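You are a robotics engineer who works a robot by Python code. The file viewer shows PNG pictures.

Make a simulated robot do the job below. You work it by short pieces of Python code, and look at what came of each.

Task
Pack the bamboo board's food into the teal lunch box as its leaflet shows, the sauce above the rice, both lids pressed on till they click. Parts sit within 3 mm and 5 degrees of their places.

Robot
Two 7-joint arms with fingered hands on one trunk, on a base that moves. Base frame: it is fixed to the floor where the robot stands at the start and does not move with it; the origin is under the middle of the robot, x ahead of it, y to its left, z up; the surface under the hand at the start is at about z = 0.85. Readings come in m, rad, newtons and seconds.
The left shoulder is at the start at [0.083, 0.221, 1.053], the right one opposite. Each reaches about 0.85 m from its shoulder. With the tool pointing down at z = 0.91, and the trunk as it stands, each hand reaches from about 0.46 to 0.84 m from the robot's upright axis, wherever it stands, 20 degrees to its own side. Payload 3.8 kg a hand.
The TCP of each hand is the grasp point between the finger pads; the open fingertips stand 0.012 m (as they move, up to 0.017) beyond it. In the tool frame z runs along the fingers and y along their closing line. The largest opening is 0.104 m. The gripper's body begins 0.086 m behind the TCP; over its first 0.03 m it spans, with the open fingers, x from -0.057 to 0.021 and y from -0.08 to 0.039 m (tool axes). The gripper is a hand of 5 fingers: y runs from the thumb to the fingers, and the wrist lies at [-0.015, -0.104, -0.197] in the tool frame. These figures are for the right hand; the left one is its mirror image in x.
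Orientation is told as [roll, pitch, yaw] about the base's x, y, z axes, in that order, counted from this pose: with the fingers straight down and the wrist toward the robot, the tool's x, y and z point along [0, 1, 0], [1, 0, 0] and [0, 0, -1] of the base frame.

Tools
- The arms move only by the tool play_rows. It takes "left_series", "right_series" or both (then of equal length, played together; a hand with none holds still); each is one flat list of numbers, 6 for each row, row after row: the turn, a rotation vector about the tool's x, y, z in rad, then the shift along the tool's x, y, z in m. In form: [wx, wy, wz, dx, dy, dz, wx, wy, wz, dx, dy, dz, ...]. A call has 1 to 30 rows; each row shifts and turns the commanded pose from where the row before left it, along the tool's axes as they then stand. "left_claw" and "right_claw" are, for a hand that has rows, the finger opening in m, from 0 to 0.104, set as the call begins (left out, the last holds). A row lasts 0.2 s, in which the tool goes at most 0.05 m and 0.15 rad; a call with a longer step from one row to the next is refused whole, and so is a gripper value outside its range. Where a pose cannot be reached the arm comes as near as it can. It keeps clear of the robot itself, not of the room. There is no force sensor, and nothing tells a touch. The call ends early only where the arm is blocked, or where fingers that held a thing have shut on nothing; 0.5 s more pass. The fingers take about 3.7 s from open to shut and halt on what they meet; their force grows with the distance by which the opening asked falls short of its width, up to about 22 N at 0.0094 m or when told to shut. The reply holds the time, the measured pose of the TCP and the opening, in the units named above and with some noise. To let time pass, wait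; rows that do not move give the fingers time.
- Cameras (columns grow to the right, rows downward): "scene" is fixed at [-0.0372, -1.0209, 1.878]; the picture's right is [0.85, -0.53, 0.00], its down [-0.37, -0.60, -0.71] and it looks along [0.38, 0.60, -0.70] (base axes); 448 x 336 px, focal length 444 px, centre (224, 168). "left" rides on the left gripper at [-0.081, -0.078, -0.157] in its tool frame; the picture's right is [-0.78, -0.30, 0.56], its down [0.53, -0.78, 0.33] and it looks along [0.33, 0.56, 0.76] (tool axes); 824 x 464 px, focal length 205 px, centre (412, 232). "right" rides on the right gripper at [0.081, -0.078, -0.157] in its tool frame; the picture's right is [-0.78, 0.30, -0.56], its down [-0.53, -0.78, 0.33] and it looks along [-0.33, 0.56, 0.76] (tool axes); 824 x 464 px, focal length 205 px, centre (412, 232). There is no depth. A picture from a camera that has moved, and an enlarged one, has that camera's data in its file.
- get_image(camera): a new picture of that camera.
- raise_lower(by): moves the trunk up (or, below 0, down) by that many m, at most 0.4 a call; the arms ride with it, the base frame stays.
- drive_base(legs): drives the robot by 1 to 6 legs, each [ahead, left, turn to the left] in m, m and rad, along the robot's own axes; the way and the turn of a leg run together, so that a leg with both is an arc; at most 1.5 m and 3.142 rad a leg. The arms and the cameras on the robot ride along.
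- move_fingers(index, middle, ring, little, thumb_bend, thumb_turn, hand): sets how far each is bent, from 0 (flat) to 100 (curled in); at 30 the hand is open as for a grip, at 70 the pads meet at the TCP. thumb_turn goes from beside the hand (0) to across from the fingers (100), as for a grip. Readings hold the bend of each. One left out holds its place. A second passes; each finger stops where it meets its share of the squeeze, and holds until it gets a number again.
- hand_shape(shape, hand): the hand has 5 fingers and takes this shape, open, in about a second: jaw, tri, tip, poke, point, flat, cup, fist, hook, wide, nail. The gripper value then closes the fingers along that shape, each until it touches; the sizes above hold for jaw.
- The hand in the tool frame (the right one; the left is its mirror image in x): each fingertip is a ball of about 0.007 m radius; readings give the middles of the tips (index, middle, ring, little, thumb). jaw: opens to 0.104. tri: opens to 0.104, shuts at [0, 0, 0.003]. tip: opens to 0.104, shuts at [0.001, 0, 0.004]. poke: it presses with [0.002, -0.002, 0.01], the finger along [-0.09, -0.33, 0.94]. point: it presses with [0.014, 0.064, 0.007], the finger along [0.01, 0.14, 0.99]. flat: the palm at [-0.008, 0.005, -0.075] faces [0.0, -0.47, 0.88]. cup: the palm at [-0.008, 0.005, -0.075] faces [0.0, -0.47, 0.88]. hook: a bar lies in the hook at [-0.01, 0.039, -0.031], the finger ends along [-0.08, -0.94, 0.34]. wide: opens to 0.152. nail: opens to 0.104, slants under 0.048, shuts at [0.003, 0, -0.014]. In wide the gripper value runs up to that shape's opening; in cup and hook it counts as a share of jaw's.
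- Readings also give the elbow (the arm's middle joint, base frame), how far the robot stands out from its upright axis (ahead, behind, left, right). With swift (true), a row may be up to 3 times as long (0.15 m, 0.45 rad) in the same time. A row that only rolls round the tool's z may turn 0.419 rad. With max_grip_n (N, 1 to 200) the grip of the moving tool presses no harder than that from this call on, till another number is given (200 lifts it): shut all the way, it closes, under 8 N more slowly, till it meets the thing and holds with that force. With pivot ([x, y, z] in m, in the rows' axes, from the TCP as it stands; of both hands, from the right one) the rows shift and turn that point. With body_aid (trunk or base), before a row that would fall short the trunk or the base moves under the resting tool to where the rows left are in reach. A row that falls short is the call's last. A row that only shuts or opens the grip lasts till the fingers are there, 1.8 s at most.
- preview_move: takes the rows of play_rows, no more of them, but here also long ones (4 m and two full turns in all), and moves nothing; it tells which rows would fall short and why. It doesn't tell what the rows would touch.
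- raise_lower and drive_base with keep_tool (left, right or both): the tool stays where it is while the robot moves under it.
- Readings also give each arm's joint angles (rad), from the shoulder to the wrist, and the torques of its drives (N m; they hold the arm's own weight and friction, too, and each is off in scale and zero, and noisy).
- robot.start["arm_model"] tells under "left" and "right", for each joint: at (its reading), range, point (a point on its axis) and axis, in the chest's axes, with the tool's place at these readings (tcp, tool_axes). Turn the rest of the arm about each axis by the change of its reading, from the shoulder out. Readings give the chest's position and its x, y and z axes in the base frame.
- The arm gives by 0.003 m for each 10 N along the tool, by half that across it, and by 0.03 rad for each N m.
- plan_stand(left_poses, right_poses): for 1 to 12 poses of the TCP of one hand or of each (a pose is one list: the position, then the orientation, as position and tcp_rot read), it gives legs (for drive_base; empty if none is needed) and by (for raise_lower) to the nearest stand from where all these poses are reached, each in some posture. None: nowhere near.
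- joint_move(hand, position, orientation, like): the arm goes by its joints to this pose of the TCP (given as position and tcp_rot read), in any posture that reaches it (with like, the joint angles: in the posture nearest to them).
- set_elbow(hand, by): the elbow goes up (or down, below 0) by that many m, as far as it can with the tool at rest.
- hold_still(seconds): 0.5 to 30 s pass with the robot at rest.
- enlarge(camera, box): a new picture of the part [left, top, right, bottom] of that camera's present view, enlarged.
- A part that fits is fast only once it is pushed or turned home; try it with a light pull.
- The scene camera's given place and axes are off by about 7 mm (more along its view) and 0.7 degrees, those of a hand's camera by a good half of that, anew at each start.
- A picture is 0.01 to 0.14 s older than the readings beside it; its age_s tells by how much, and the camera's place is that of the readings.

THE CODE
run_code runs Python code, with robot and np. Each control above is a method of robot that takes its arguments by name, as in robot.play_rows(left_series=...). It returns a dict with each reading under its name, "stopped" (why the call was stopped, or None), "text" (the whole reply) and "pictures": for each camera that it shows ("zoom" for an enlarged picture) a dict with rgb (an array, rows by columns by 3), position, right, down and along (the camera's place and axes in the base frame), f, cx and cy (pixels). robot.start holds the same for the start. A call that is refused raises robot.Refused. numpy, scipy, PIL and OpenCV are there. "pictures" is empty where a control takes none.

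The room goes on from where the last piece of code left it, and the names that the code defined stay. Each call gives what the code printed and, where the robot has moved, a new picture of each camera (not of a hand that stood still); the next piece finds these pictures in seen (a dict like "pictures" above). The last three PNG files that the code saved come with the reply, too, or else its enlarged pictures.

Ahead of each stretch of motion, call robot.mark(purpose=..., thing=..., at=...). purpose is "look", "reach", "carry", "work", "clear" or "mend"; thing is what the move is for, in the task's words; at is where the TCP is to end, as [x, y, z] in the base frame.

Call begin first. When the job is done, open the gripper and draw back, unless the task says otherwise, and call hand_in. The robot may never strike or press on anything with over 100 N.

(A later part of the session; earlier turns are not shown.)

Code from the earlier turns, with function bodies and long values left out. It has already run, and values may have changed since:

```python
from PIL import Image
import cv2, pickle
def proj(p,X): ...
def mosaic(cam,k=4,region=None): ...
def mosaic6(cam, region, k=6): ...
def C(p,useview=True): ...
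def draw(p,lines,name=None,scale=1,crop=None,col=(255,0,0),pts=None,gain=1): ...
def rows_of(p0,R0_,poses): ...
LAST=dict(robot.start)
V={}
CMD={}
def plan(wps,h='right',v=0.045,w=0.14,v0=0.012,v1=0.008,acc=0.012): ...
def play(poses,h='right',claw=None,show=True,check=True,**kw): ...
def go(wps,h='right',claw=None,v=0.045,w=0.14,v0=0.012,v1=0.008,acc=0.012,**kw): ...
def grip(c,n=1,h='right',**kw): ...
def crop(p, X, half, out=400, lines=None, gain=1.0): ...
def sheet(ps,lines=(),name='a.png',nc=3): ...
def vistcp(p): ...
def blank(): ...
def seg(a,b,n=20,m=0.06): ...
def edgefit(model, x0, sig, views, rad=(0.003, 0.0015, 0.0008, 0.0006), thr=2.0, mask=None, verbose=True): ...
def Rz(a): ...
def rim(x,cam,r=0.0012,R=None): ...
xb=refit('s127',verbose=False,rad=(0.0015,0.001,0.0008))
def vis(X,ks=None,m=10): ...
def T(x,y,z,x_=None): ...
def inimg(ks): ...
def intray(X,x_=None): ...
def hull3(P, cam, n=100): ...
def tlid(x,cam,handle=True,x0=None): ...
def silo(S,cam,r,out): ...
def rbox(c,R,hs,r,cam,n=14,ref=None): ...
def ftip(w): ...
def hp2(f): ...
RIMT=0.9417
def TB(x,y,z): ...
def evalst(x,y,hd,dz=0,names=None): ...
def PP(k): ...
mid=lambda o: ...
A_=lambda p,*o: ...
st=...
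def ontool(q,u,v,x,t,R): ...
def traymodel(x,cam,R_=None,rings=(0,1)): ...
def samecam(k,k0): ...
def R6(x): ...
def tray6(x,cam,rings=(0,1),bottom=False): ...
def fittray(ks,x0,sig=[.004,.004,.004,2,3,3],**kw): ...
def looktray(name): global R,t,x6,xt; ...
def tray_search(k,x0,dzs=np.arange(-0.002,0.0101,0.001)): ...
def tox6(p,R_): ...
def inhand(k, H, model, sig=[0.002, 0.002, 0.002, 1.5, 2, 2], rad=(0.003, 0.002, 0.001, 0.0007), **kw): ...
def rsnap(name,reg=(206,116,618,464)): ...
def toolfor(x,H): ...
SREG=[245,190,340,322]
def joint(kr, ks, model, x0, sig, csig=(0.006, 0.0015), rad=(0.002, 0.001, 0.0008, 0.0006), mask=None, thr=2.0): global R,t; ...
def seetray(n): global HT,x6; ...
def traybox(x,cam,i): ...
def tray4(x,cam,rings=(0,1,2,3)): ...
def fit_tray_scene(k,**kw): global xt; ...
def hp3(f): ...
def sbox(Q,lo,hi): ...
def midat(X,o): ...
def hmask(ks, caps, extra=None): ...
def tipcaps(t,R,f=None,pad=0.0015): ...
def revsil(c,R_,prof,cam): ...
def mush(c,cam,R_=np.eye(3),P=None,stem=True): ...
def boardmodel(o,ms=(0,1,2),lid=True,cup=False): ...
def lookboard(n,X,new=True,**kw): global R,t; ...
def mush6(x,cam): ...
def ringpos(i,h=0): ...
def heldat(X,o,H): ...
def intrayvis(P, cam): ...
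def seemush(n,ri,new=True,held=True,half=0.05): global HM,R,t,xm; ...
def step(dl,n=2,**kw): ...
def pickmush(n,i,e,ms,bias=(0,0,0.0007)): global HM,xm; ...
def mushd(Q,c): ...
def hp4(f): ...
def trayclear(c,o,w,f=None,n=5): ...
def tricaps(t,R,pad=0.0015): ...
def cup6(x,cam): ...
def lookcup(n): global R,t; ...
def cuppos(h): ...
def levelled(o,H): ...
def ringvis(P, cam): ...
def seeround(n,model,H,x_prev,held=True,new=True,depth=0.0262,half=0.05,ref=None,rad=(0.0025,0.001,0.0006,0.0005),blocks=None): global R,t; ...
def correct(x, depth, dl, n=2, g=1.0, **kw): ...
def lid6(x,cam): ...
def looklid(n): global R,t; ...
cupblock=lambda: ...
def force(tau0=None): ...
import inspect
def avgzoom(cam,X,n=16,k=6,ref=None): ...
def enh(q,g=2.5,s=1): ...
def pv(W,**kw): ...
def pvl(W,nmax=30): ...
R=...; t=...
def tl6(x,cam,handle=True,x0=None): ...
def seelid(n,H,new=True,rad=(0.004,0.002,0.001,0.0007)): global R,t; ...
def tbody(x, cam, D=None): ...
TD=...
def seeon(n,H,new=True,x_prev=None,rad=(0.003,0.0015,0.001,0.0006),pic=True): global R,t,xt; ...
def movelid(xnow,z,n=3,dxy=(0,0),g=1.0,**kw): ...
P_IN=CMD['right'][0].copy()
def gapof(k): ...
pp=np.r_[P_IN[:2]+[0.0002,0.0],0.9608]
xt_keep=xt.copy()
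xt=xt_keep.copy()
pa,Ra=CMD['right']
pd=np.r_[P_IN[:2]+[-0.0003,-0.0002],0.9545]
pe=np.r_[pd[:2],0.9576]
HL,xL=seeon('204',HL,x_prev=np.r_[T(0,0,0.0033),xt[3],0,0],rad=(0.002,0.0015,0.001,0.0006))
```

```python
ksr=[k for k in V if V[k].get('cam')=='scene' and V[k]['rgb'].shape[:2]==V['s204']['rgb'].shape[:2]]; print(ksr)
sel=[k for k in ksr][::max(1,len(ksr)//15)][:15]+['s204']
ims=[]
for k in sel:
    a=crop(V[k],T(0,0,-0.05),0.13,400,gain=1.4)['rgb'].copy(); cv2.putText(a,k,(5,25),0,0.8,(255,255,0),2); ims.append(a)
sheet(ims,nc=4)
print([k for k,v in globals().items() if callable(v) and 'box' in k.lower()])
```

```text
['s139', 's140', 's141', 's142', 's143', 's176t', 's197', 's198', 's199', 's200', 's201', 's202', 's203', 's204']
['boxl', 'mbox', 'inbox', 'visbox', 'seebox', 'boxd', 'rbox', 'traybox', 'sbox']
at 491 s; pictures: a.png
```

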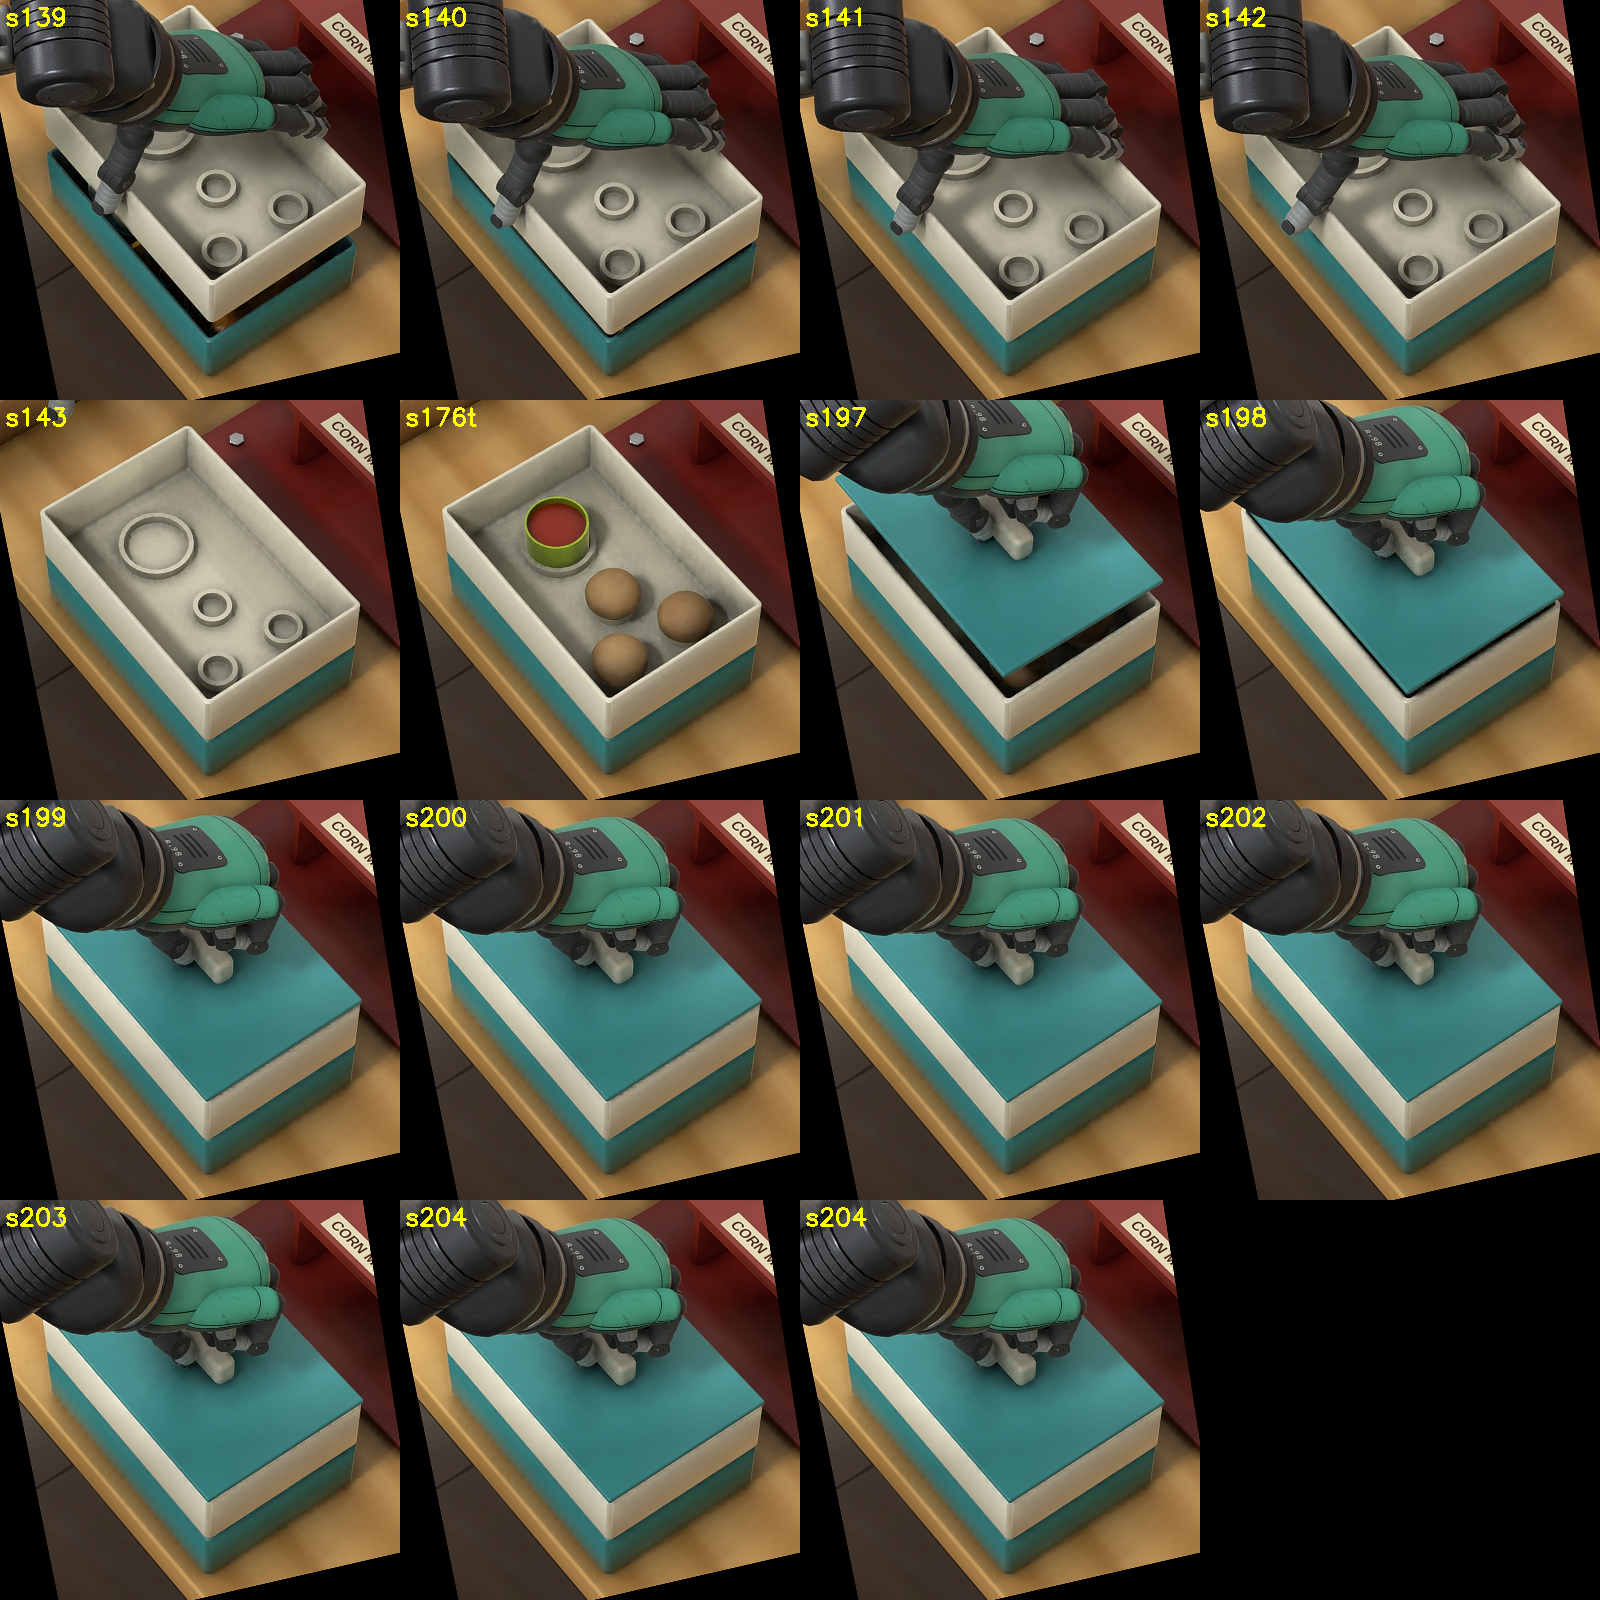

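```python
cs=C(V['s139'])['position']
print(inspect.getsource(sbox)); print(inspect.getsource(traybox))
def vert(x,z0,z1,d=(0,0),r=0.003):
    R_=Rz(x[2]); o=[]
    for (a,b),dd in zip(((-1,1),(1,-1)),d):
        c=np.r_[x[:2],0]+R_@[a*(0.06-r),b*(0.09-r),0]; o.append(silo(seg(c+[0,0,z0],c+[0,0,z1],16),cs,r+dd,R_@[a,b,0]))
    return o
def foot(x,z,r=0.003):
    R_=Rz(x[2]); c=np.r_[x[:2],z]+R_@[-(0.06-r),-(0.09-r),0]; an=np.radians(np.linspace(190,260,9))
    return [np.array([c+R_@[r*np.cos(a),r*np.sin(a),0] for a in an])]
b0=xb[[0,1,3]]
# is xb the pose in s139? (near rim edges)
y=edgefit(lambda x,i:[c for c in rim(np.r_[x[:2],xb[2],x[2],xb[4:]],cs) if min(Rz(xb[3]).T[:2]@(c.mean(0)-xb[:3]))<-0.03],b0,[.002,.002,1],[V['s139']],rad=(0.0012,0.0006),thr=1.0); print('s139 rim',(y[:2]*1000).round(2),y[2].round(2))
D=edgefit(lambda d,i:vert(b0,0.856,0.890,d[:2])+foot(b0,d[2]),[0,0,0.8505],[.001,.001,.002],[V['s139']],rad=(0.002,0.001,0.0006),thr=1.0); print(D)
for k in ['s139','s140','s143','s176t','s197','s202','s204']:
    yb=edgefit(lambda x,i:vert(x,0.856,0.890,D[:2])+foot(x,D[2]),b0,[.003,.003,1],[V[k]],rad=(0.002,0.001,0.0006),thr=1.0,verbose=False)
    s='%s box %s %.2f'%(k,(yb[:2]*1000).round(2),yb[2])
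    if k not in('s139','s140'):
        yt=edgefit(lambda x,i:tbody(x,cs),xt[[0,1,3]],[.003,.003,2],[V[k]],rad=(0.003,0.001,0.0006),verbose=False)
        s+=' tray %s %.2f | tray in box %s %.2f'%((yt[:2]*1000).round(2),yt[2],(Rz(yb[2]).T[:2,:2]@(yt[:2]-yb[:2])*1000).round(2),yt[2]-yb[2])
    print(s)
rows=[]
for k in ('s143','s202','s204'):
    rows.append(np.hstack([crop(V[k],T(a*0.06,b*0.09,-0.046),0.02,400,gain=1.6)['rgb'] for a,b in ((-1,1),(-1,-1),(1,-1))]+[draw(crop(V[k],T(-0.06,-0.09,-0.09),0.02,400,gain=1.6),[foot(yb,D[2])])]))
Image.fromarray(np.vstack(rows)).save('a.png')
```

```text
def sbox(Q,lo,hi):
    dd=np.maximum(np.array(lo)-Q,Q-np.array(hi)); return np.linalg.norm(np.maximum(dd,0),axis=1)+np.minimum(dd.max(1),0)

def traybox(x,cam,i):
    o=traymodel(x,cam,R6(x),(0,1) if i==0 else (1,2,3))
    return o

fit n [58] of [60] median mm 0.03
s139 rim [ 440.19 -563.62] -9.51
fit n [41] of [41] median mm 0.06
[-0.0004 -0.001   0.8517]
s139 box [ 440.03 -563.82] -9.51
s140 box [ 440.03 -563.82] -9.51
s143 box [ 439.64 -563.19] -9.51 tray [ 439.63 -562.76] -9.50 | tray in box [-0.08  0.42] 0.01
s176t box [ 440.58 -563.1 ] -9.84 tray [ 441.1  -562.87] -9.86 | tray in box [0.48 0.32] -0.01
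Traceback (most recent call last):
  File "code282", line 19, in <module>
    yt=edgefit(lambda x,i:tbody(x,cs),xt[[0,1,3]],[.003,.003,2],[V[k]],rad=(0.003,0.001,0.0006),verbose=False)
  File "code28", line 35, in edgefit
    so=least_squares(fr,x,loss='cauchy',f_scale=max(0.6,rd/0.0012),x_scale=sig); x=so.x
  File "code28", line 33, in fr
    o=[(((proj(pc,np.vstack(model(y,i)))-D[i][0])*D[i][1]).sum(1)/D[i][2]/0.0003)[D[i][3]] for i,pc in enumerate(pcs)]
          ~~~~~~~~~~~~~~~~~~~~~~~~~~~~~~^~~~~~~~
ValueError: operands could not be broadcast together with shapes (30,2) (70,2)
at 491 s; pictures: none, as the robot has not moved
```

```python
def tbody(x,cam,D=None):
    D=TD if D is None else D; R_=Rz(x[2]); c=np.r_[x[:2],RIMT]; l=Rz(xt[3]).T@(cam-np.r_[xt[:2],RIMT]); o=[]
    if l[0]<-0.062: o.append(seg(c+R_@[-D[0],-0.082,-D[2]],c+R_@[-D[0],0.082,-D[2]],40))
    if l[1]<-0.095: o.append(seg(c+R_@[-0.053,-D[1],-D[2]],c+R_@[0.053,-D[1],-D[2]],30))
    if l[1]>0.11: o.append(seg(c+R_@[-0.053,D[1],-D[2]],c+R_@[0.053,D[1],-D[2]],30))
    return o
DB=D.copy()
def trayonbox(k):
    yb=edgefit(lambda x,i:vert(x,0.856,0.890,DB[:2])+foot(x,DB[2]),b0,[.003,.003,1],[V[k]],rad=(0.002,0.001,0.0006),thr=1.0,verbose=False)
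    yt=edgefit(lambda x,i:tbody(x,cs),[0.4405,-0.563,-9.7],[.003,.003,2],[V[k]],rad=(0.002,0.001,0.0006),verbose=False)
    off=Rz(yb[2]).T[:2,:2]@(yt[:2]-yb[:2])
    print('%s box %s %.2f'%(k,(yb[:2]*1000).round(2),yb[2])+' tray %s %.2f | tray in box %s %.2f'%((yt[:2]*1000).round(2),yt[2],(off*1000).round(2),yt[2]-yb[2])); return yb,yt,off
for k in ['s143','s176t','s197','s200','s202','s204']: yb,yt,off=trayonbox(k)
rows=[]
for k in ('s143','s202','s204'):
    rows.append(np.hstack([crop(V[k],T(a*0.06,b*0.09,-0.046),0.02,400,gain=1.6)['rgb'] for a,b in ((-1,1),(-1,-1),(1,-1))]+[draw(crop(V[k],T(-0.06,-0.09,-0.09),0.02,400,gain=1.6),[foot(yb,DB[2])])]))
Image.fromarray(np.vstack(rows)).save('a.png')
```

```text
s143 box [ 439.64 -563.19] -9.51 tray [ 439.63 -562.76] -9.50 | tray in box [-0.08  0.42] 0.01
s176t box [ 440.58 -563.1 ] -9.84 tray [ 441.1  -562.87] -9.86 | tray in box [0.48 0.32] -0.01
s197 box [ 440.56 -563.04] -9.83 tray [ 440.3  -562.58] -9.83 | tray in box [-0.33  0.41] -0.00
s200 box [ 440.59 -562.93] -9.81 tray [ 440.21 -562.46] -9.82 | tray in box [-0.46  0.39] -0.01
s202 box [ 440.8  -562.88] -9.81 tray [ 440.56 -562.43] -9.80 | tray in box [-0.3  0.4] 0.01
s204 box [ 440.86 -562.86] -9.81 tray [ 441.14 -563.48] -9.76 | tray in box [ 0.37 -0.56] 0.04
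at 491 s; pictures: a.png
```

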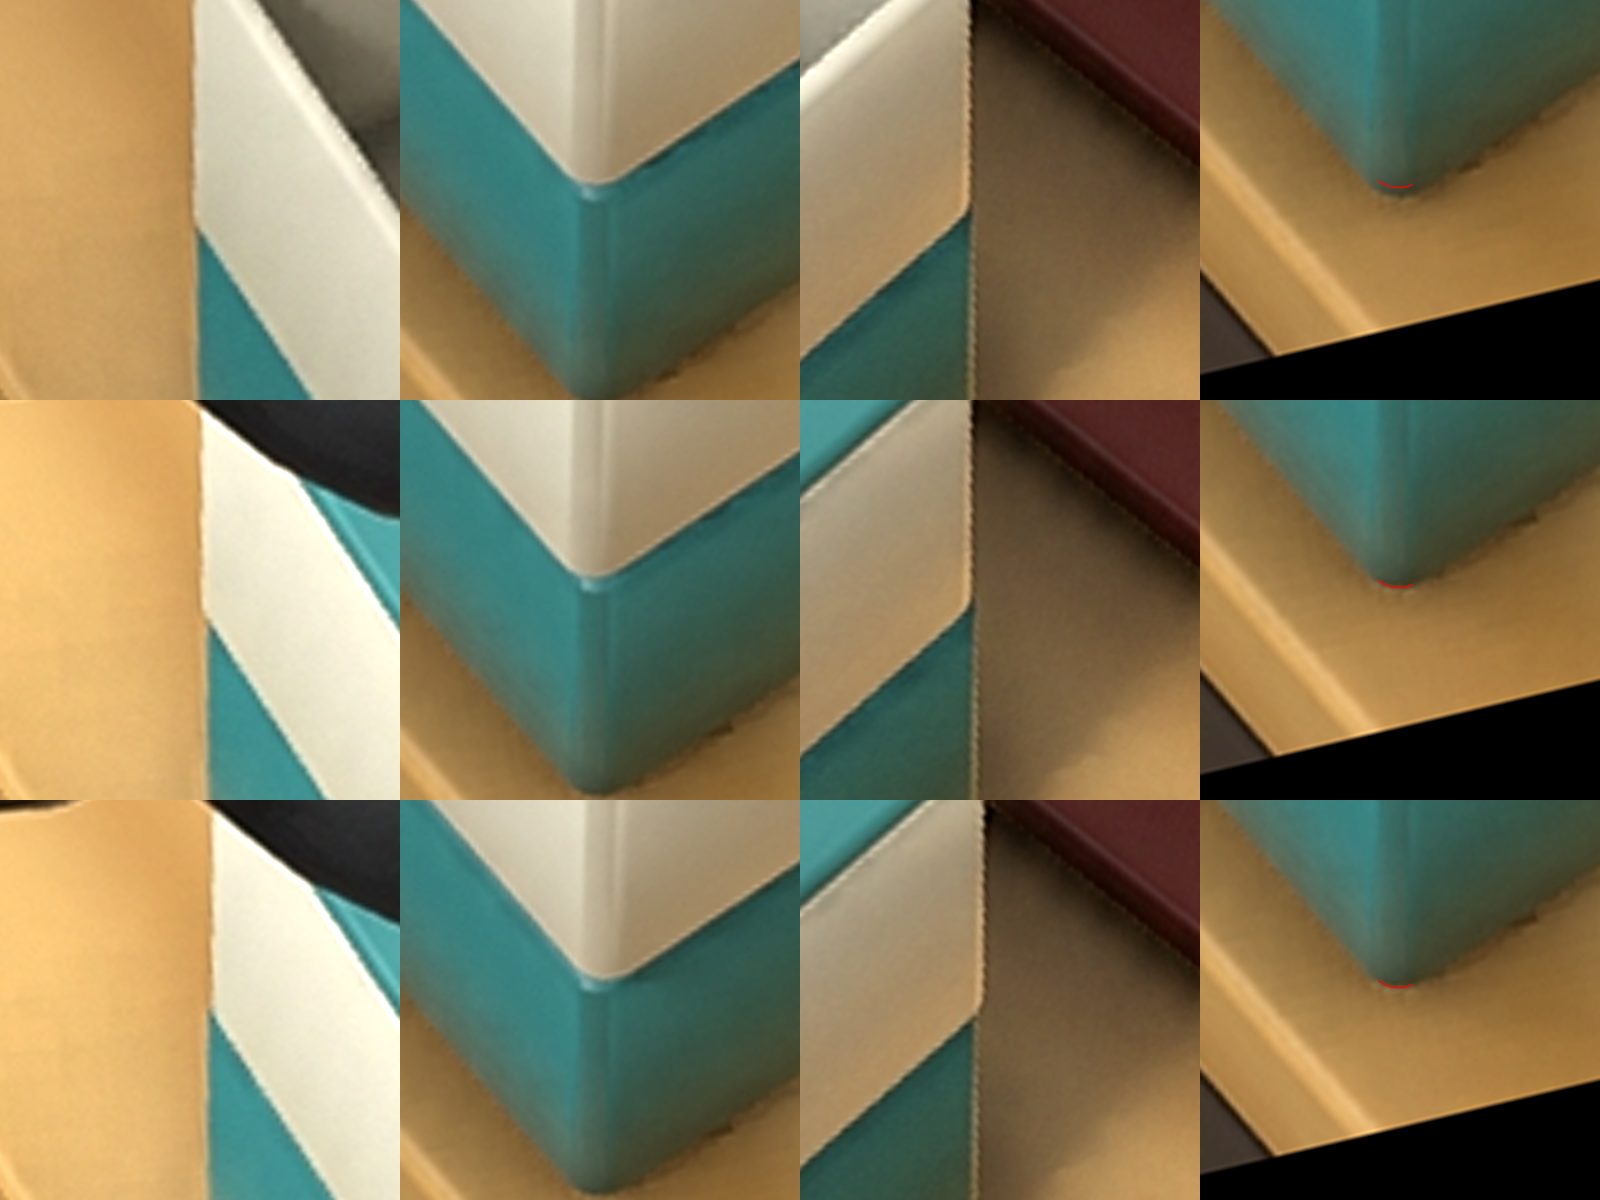

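```python
pend=np.array([0.45,-0.36,1.09])
robot.mark(purpose="clear",thing="teal lunch box lid",at=pend.tolist())
pv([(CMD['right'][0]+[0,0,0.04],None),(pend,(-5,0,0))])
grip(0.026,1)
assert LAST['right_gripper_width']>0.02
go([(CMD['right'][0]+[0,0,0.04],None),(pend,(-5,0,0))],claw=0.08,v0=0.008)
V['s205']=mosaic6('scene',SREG); rsnap('r205',(103,58,721,464)); full=mosaic('scene',3,None); blank()
t,R=vistcp(V['r205']); gapof('s205'); trayonbox('s205')
sheet([crop(V[k],T(0,0,-0.04),0.135,800,gain=1.4)['rgb'] for k in ('r205','s205')],nc=2)
st=robot.start['pictures']['scene']['rgb']; Image.fromarray(np.hstack([cv2.resize(st,None,fx=2,fy=2,interpolation=cv2.INTER_CUBIC),cv2.resize(full['rgb'],(896,672),interpolation=cv2.INTER_AREA)])).save('b.png')
```

```text
9 9 right hand would fall short: row 7, 8, 9 (row 7: joint 2, 7 at its end (1 is at the shoulder); short by 0.025 m and 0.017 rad; another posture of the arm reaches the last pose; with body_aid the robot looks for a place from which the rows are in reach)
t 492.9 stopped: None | pos [0.4405, -0.565, 0.9578] rpy [  1.3  -3.  -11.1] w 0.0287
   q [0.159, 2.126, -1.677, 1.361, 1.045, 0.716, 1.255] tau [-0.49, 12.6, -0.25, -3.93, 0.4, 0.27, 0.0] elbow [0.2523, -0.3234, 1.3673] base [0.0766, 0.1276, 0.347] chest [0.0649, 0.1222, 1.2422]
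   rows 1 meas-cmd mm [ 1.4 -0.4  0.2] deg [ 0.01 -0.25 -0.13]
   bend [59.0, 60.0, 96.0, 97.0, 57.0, 100.0] tips [[0.0093, 0.0196, 0.0041], [-0.0086, 0.0197, 0.0049], [-0.025, -0.008, -0.0569], [-0.0369, -0.0085, -0.0638], [0.0, -0.0242, 0.0029]]
Traceback (most recent call last):
  File "code284", line 6, in <module>
    go([(CMD['right'][0]+[0,0,0.04],None),(pend,(-5,0,0))],claw=0.08,v0=0.008)
    ~~^^^^^^^^^^^^^^^^^^^^^^^^^^^^^^^^^^^^^^^^^^^^^^^^^^^^^^^^^^^^^^^^^^^^^^^^
  File "code21", line 37, in go
    def go(wps,h='right',claw=None,v=0.045,w=0.14,v0=0.012,v1=0.008,acc=0.012,**kw): return play(plan(wps,h,v,w,v0,v1,acc),h,claw,**kw)
                                                                                            ~~~~^^^^^^^^^^^^^^^^^^^^^^^^^^^^^^^^^^^^^^^
  File "code21", line 28, in play
    if not t.startswith('every row'): raise Exception(t)
                                      ^^^^^^^^^^^^^^^^^^
Exception: right hand would fall short: row 7, 8, 9 (row 7: joint 2, 7 at its end (1 is at the shoulder); short by 0.024 m and 0.017 rad; another posture of the arm reaches the last pose; with body_aid the robot looks for a place from which the rows are in reach)
right fingertips at the last pose, as now bent (base frame): [[0.471, -0.353, 1.086], [0.47, -0.371, 1.086], [0.44, -0.384, 1.147], [0.439, -0.396, 1.153], [0.428, -0.358, 1.087]]
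at 493 s; pictures: scene, right
```

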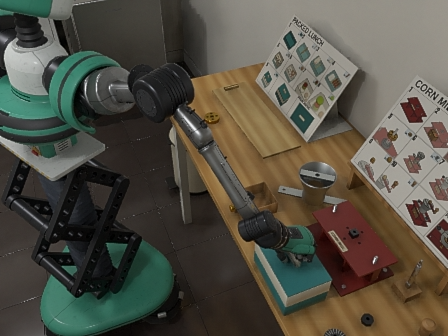

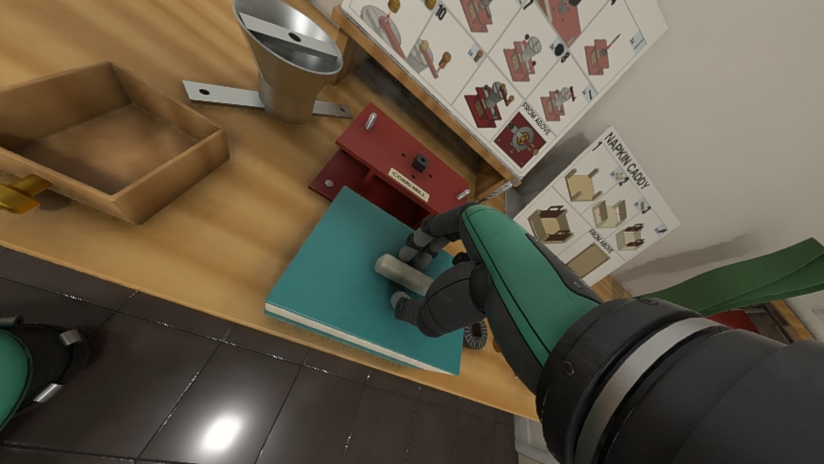

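```python
for pend in (np.array([0.52,-0.33,1.07]),np.array([0.50,-0.38,1.07]),np.array([0.46,-0.42,1.07])):
    W=[(CMD['right'][0]+[0,0,0.04],None),(pend,(-8,0,0))]
    if pv(W,v0=0.008).startswith('every row'): break
robot.mark(purpose="clear",thing="teal lunch box lid",at=pend.tolist())
go(W,claw=0.08,v0=0.008)
V['s205']=mosaic6('scene',SREG); rsnap('r205',(103,58,721,464)); full=mosaic('scene',3,None); blank()
t,R=vistcp(V['r205']); gapof('s205'); trayonbox('s205')
sheet([crop(V[k],T(0,0,-0.04),0.135,800,gain=1.4)['rgb'] for k in ('r205','s205')],nc=2)
st=robot.start['pictures']['scene']['rgb']; Image.fromarray(np.hstack([cv2.resize(st,None,fx=2,fy=2,interpolation=cv2.INTER_CUBIC),cv2.resize(full['rgb'],(896,672),interpolation=cv2.INTER_AREA)])).save('b.png')
```

```text
10 10 right hand would fall short: row 9, 10 (row 9: joint 2, 7 at its end (1 is at the shoulder); short by 0.013 m and 0.0 rad; another posture of the arm reaches the last pose; with body_aid the robot looks for a place from which the rows are in reach)
9 9 every row is in reach
t 495.7 stopped: None | pos [0.5008, -0.3801, 1.0701] rpy [-0.3 -0.2 -8. ] w 0.0823
   q [0.646, 2.56, -1.269, 2.035, -0.742, 0.342, 2.876] tau [0.95, 7.18, 4.21, -3.49, 0.22, -0.53, -0.05] elbow [0.1267, -0.2865, 1.4316] base [0.0766, 0.1276, 0.347] chest [0.0649, 0.1221, 1.2422]
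   rows 9 meas-cmd mm [ 0.8 -0.1  0.1] deg [-0.02 -0.23 -0.29]
s205 tray [ 441.12 -563.48] -9.77 edge gaps [((0, -90), 0.14), ((0, 90), -0.31), ((-60, 0), 0.07), ((60, 0), -0.13)]
s205 box [ 440.86 -562.86] -9.81 tray [ 441.12 -563.48] -9.76 | tray in box [ 0.36 -0.56] 0.04
at 496 s; pictures: scene, right, z.png, a.png, b.png
```

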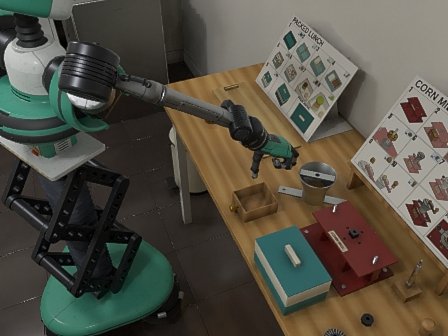

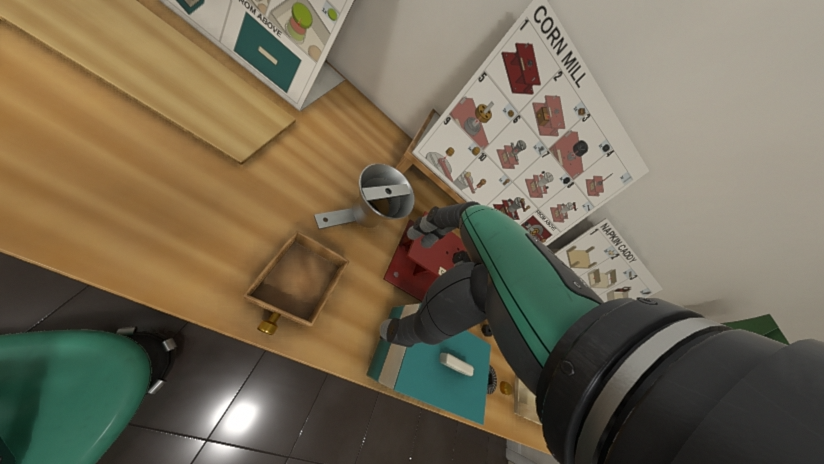

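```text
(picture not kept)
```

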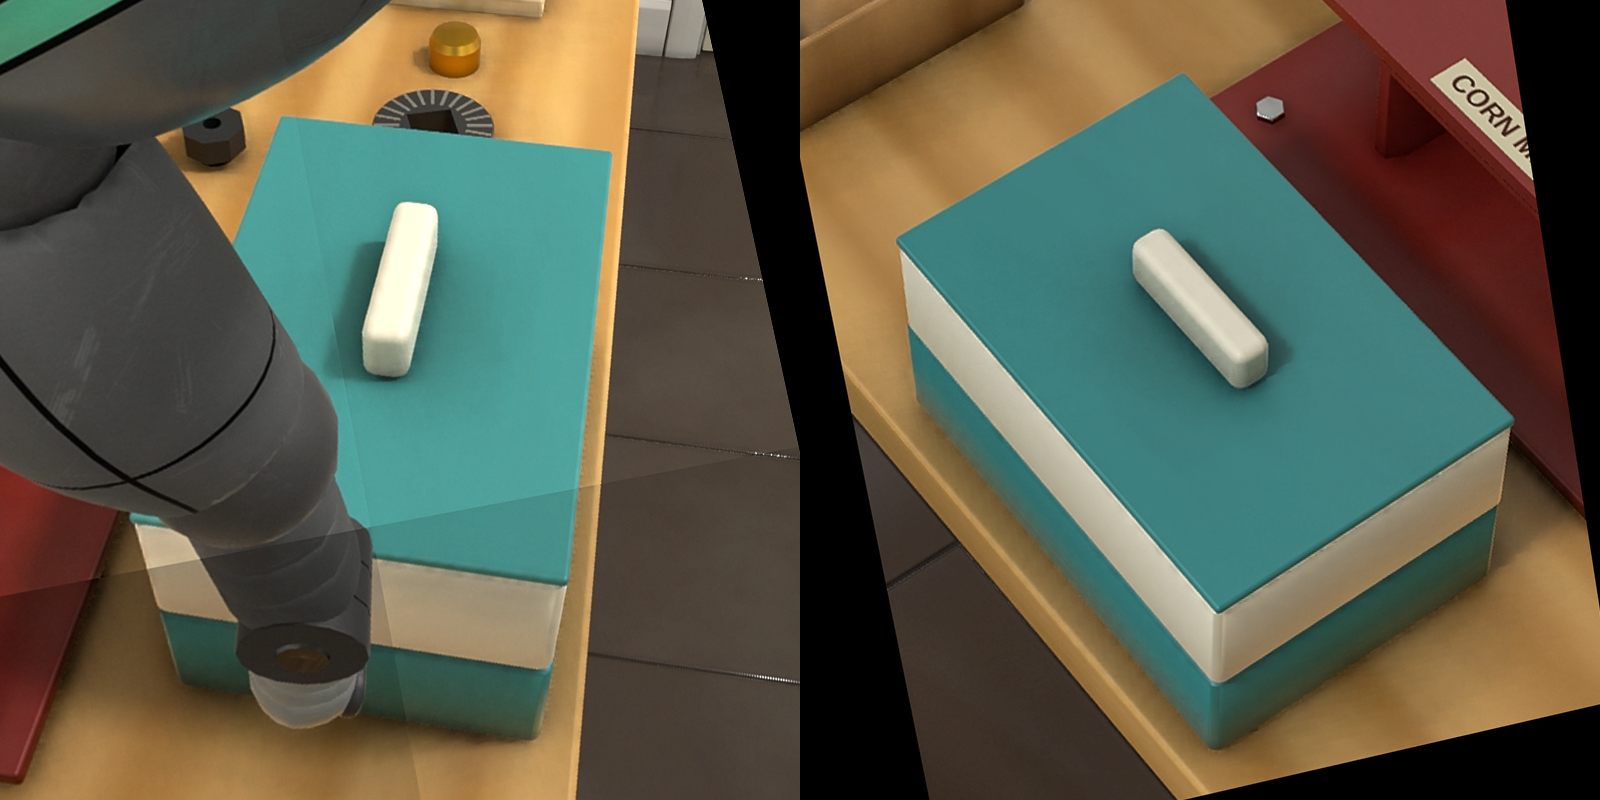

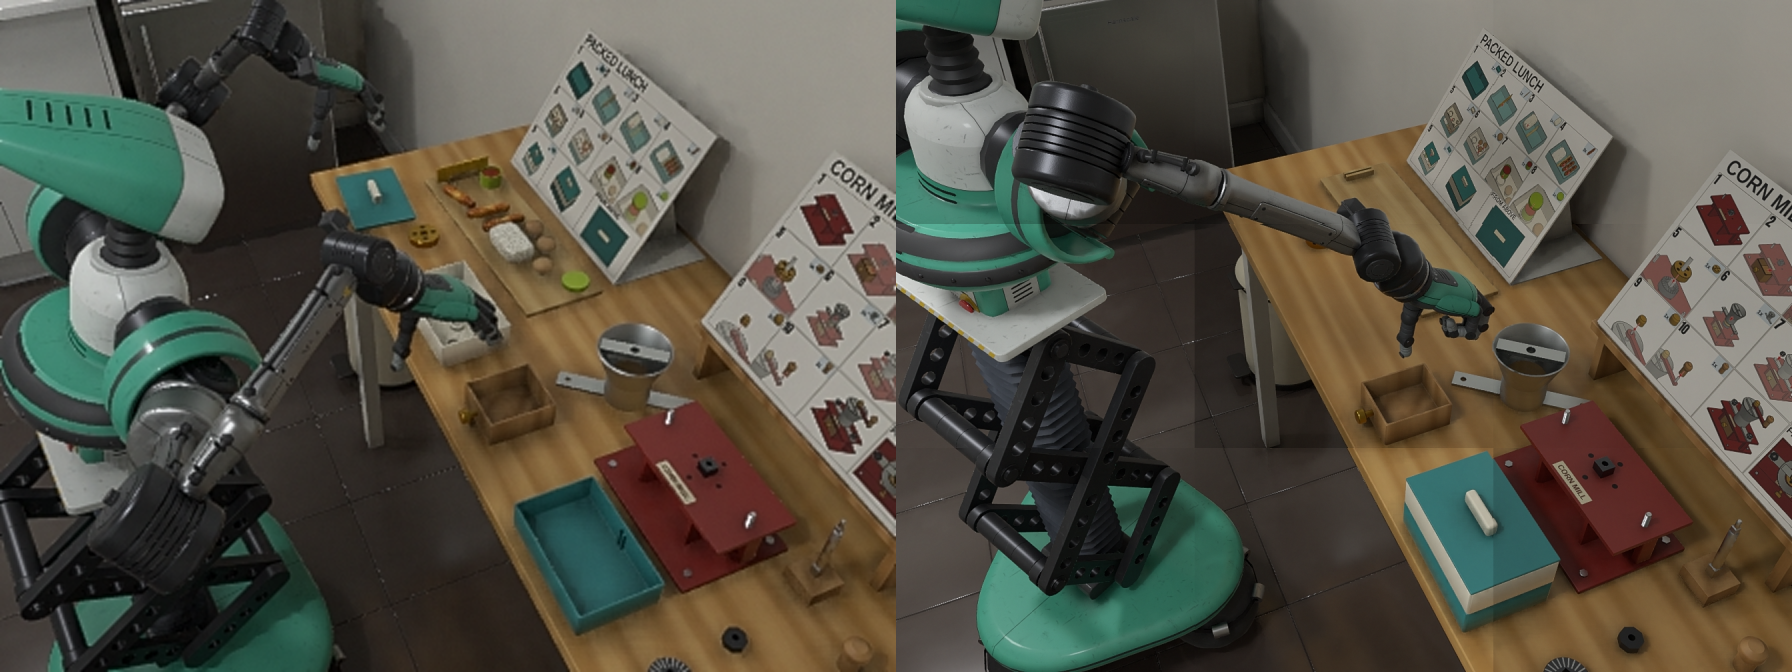

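Request:
hand_in()

```text
Handed in.
```

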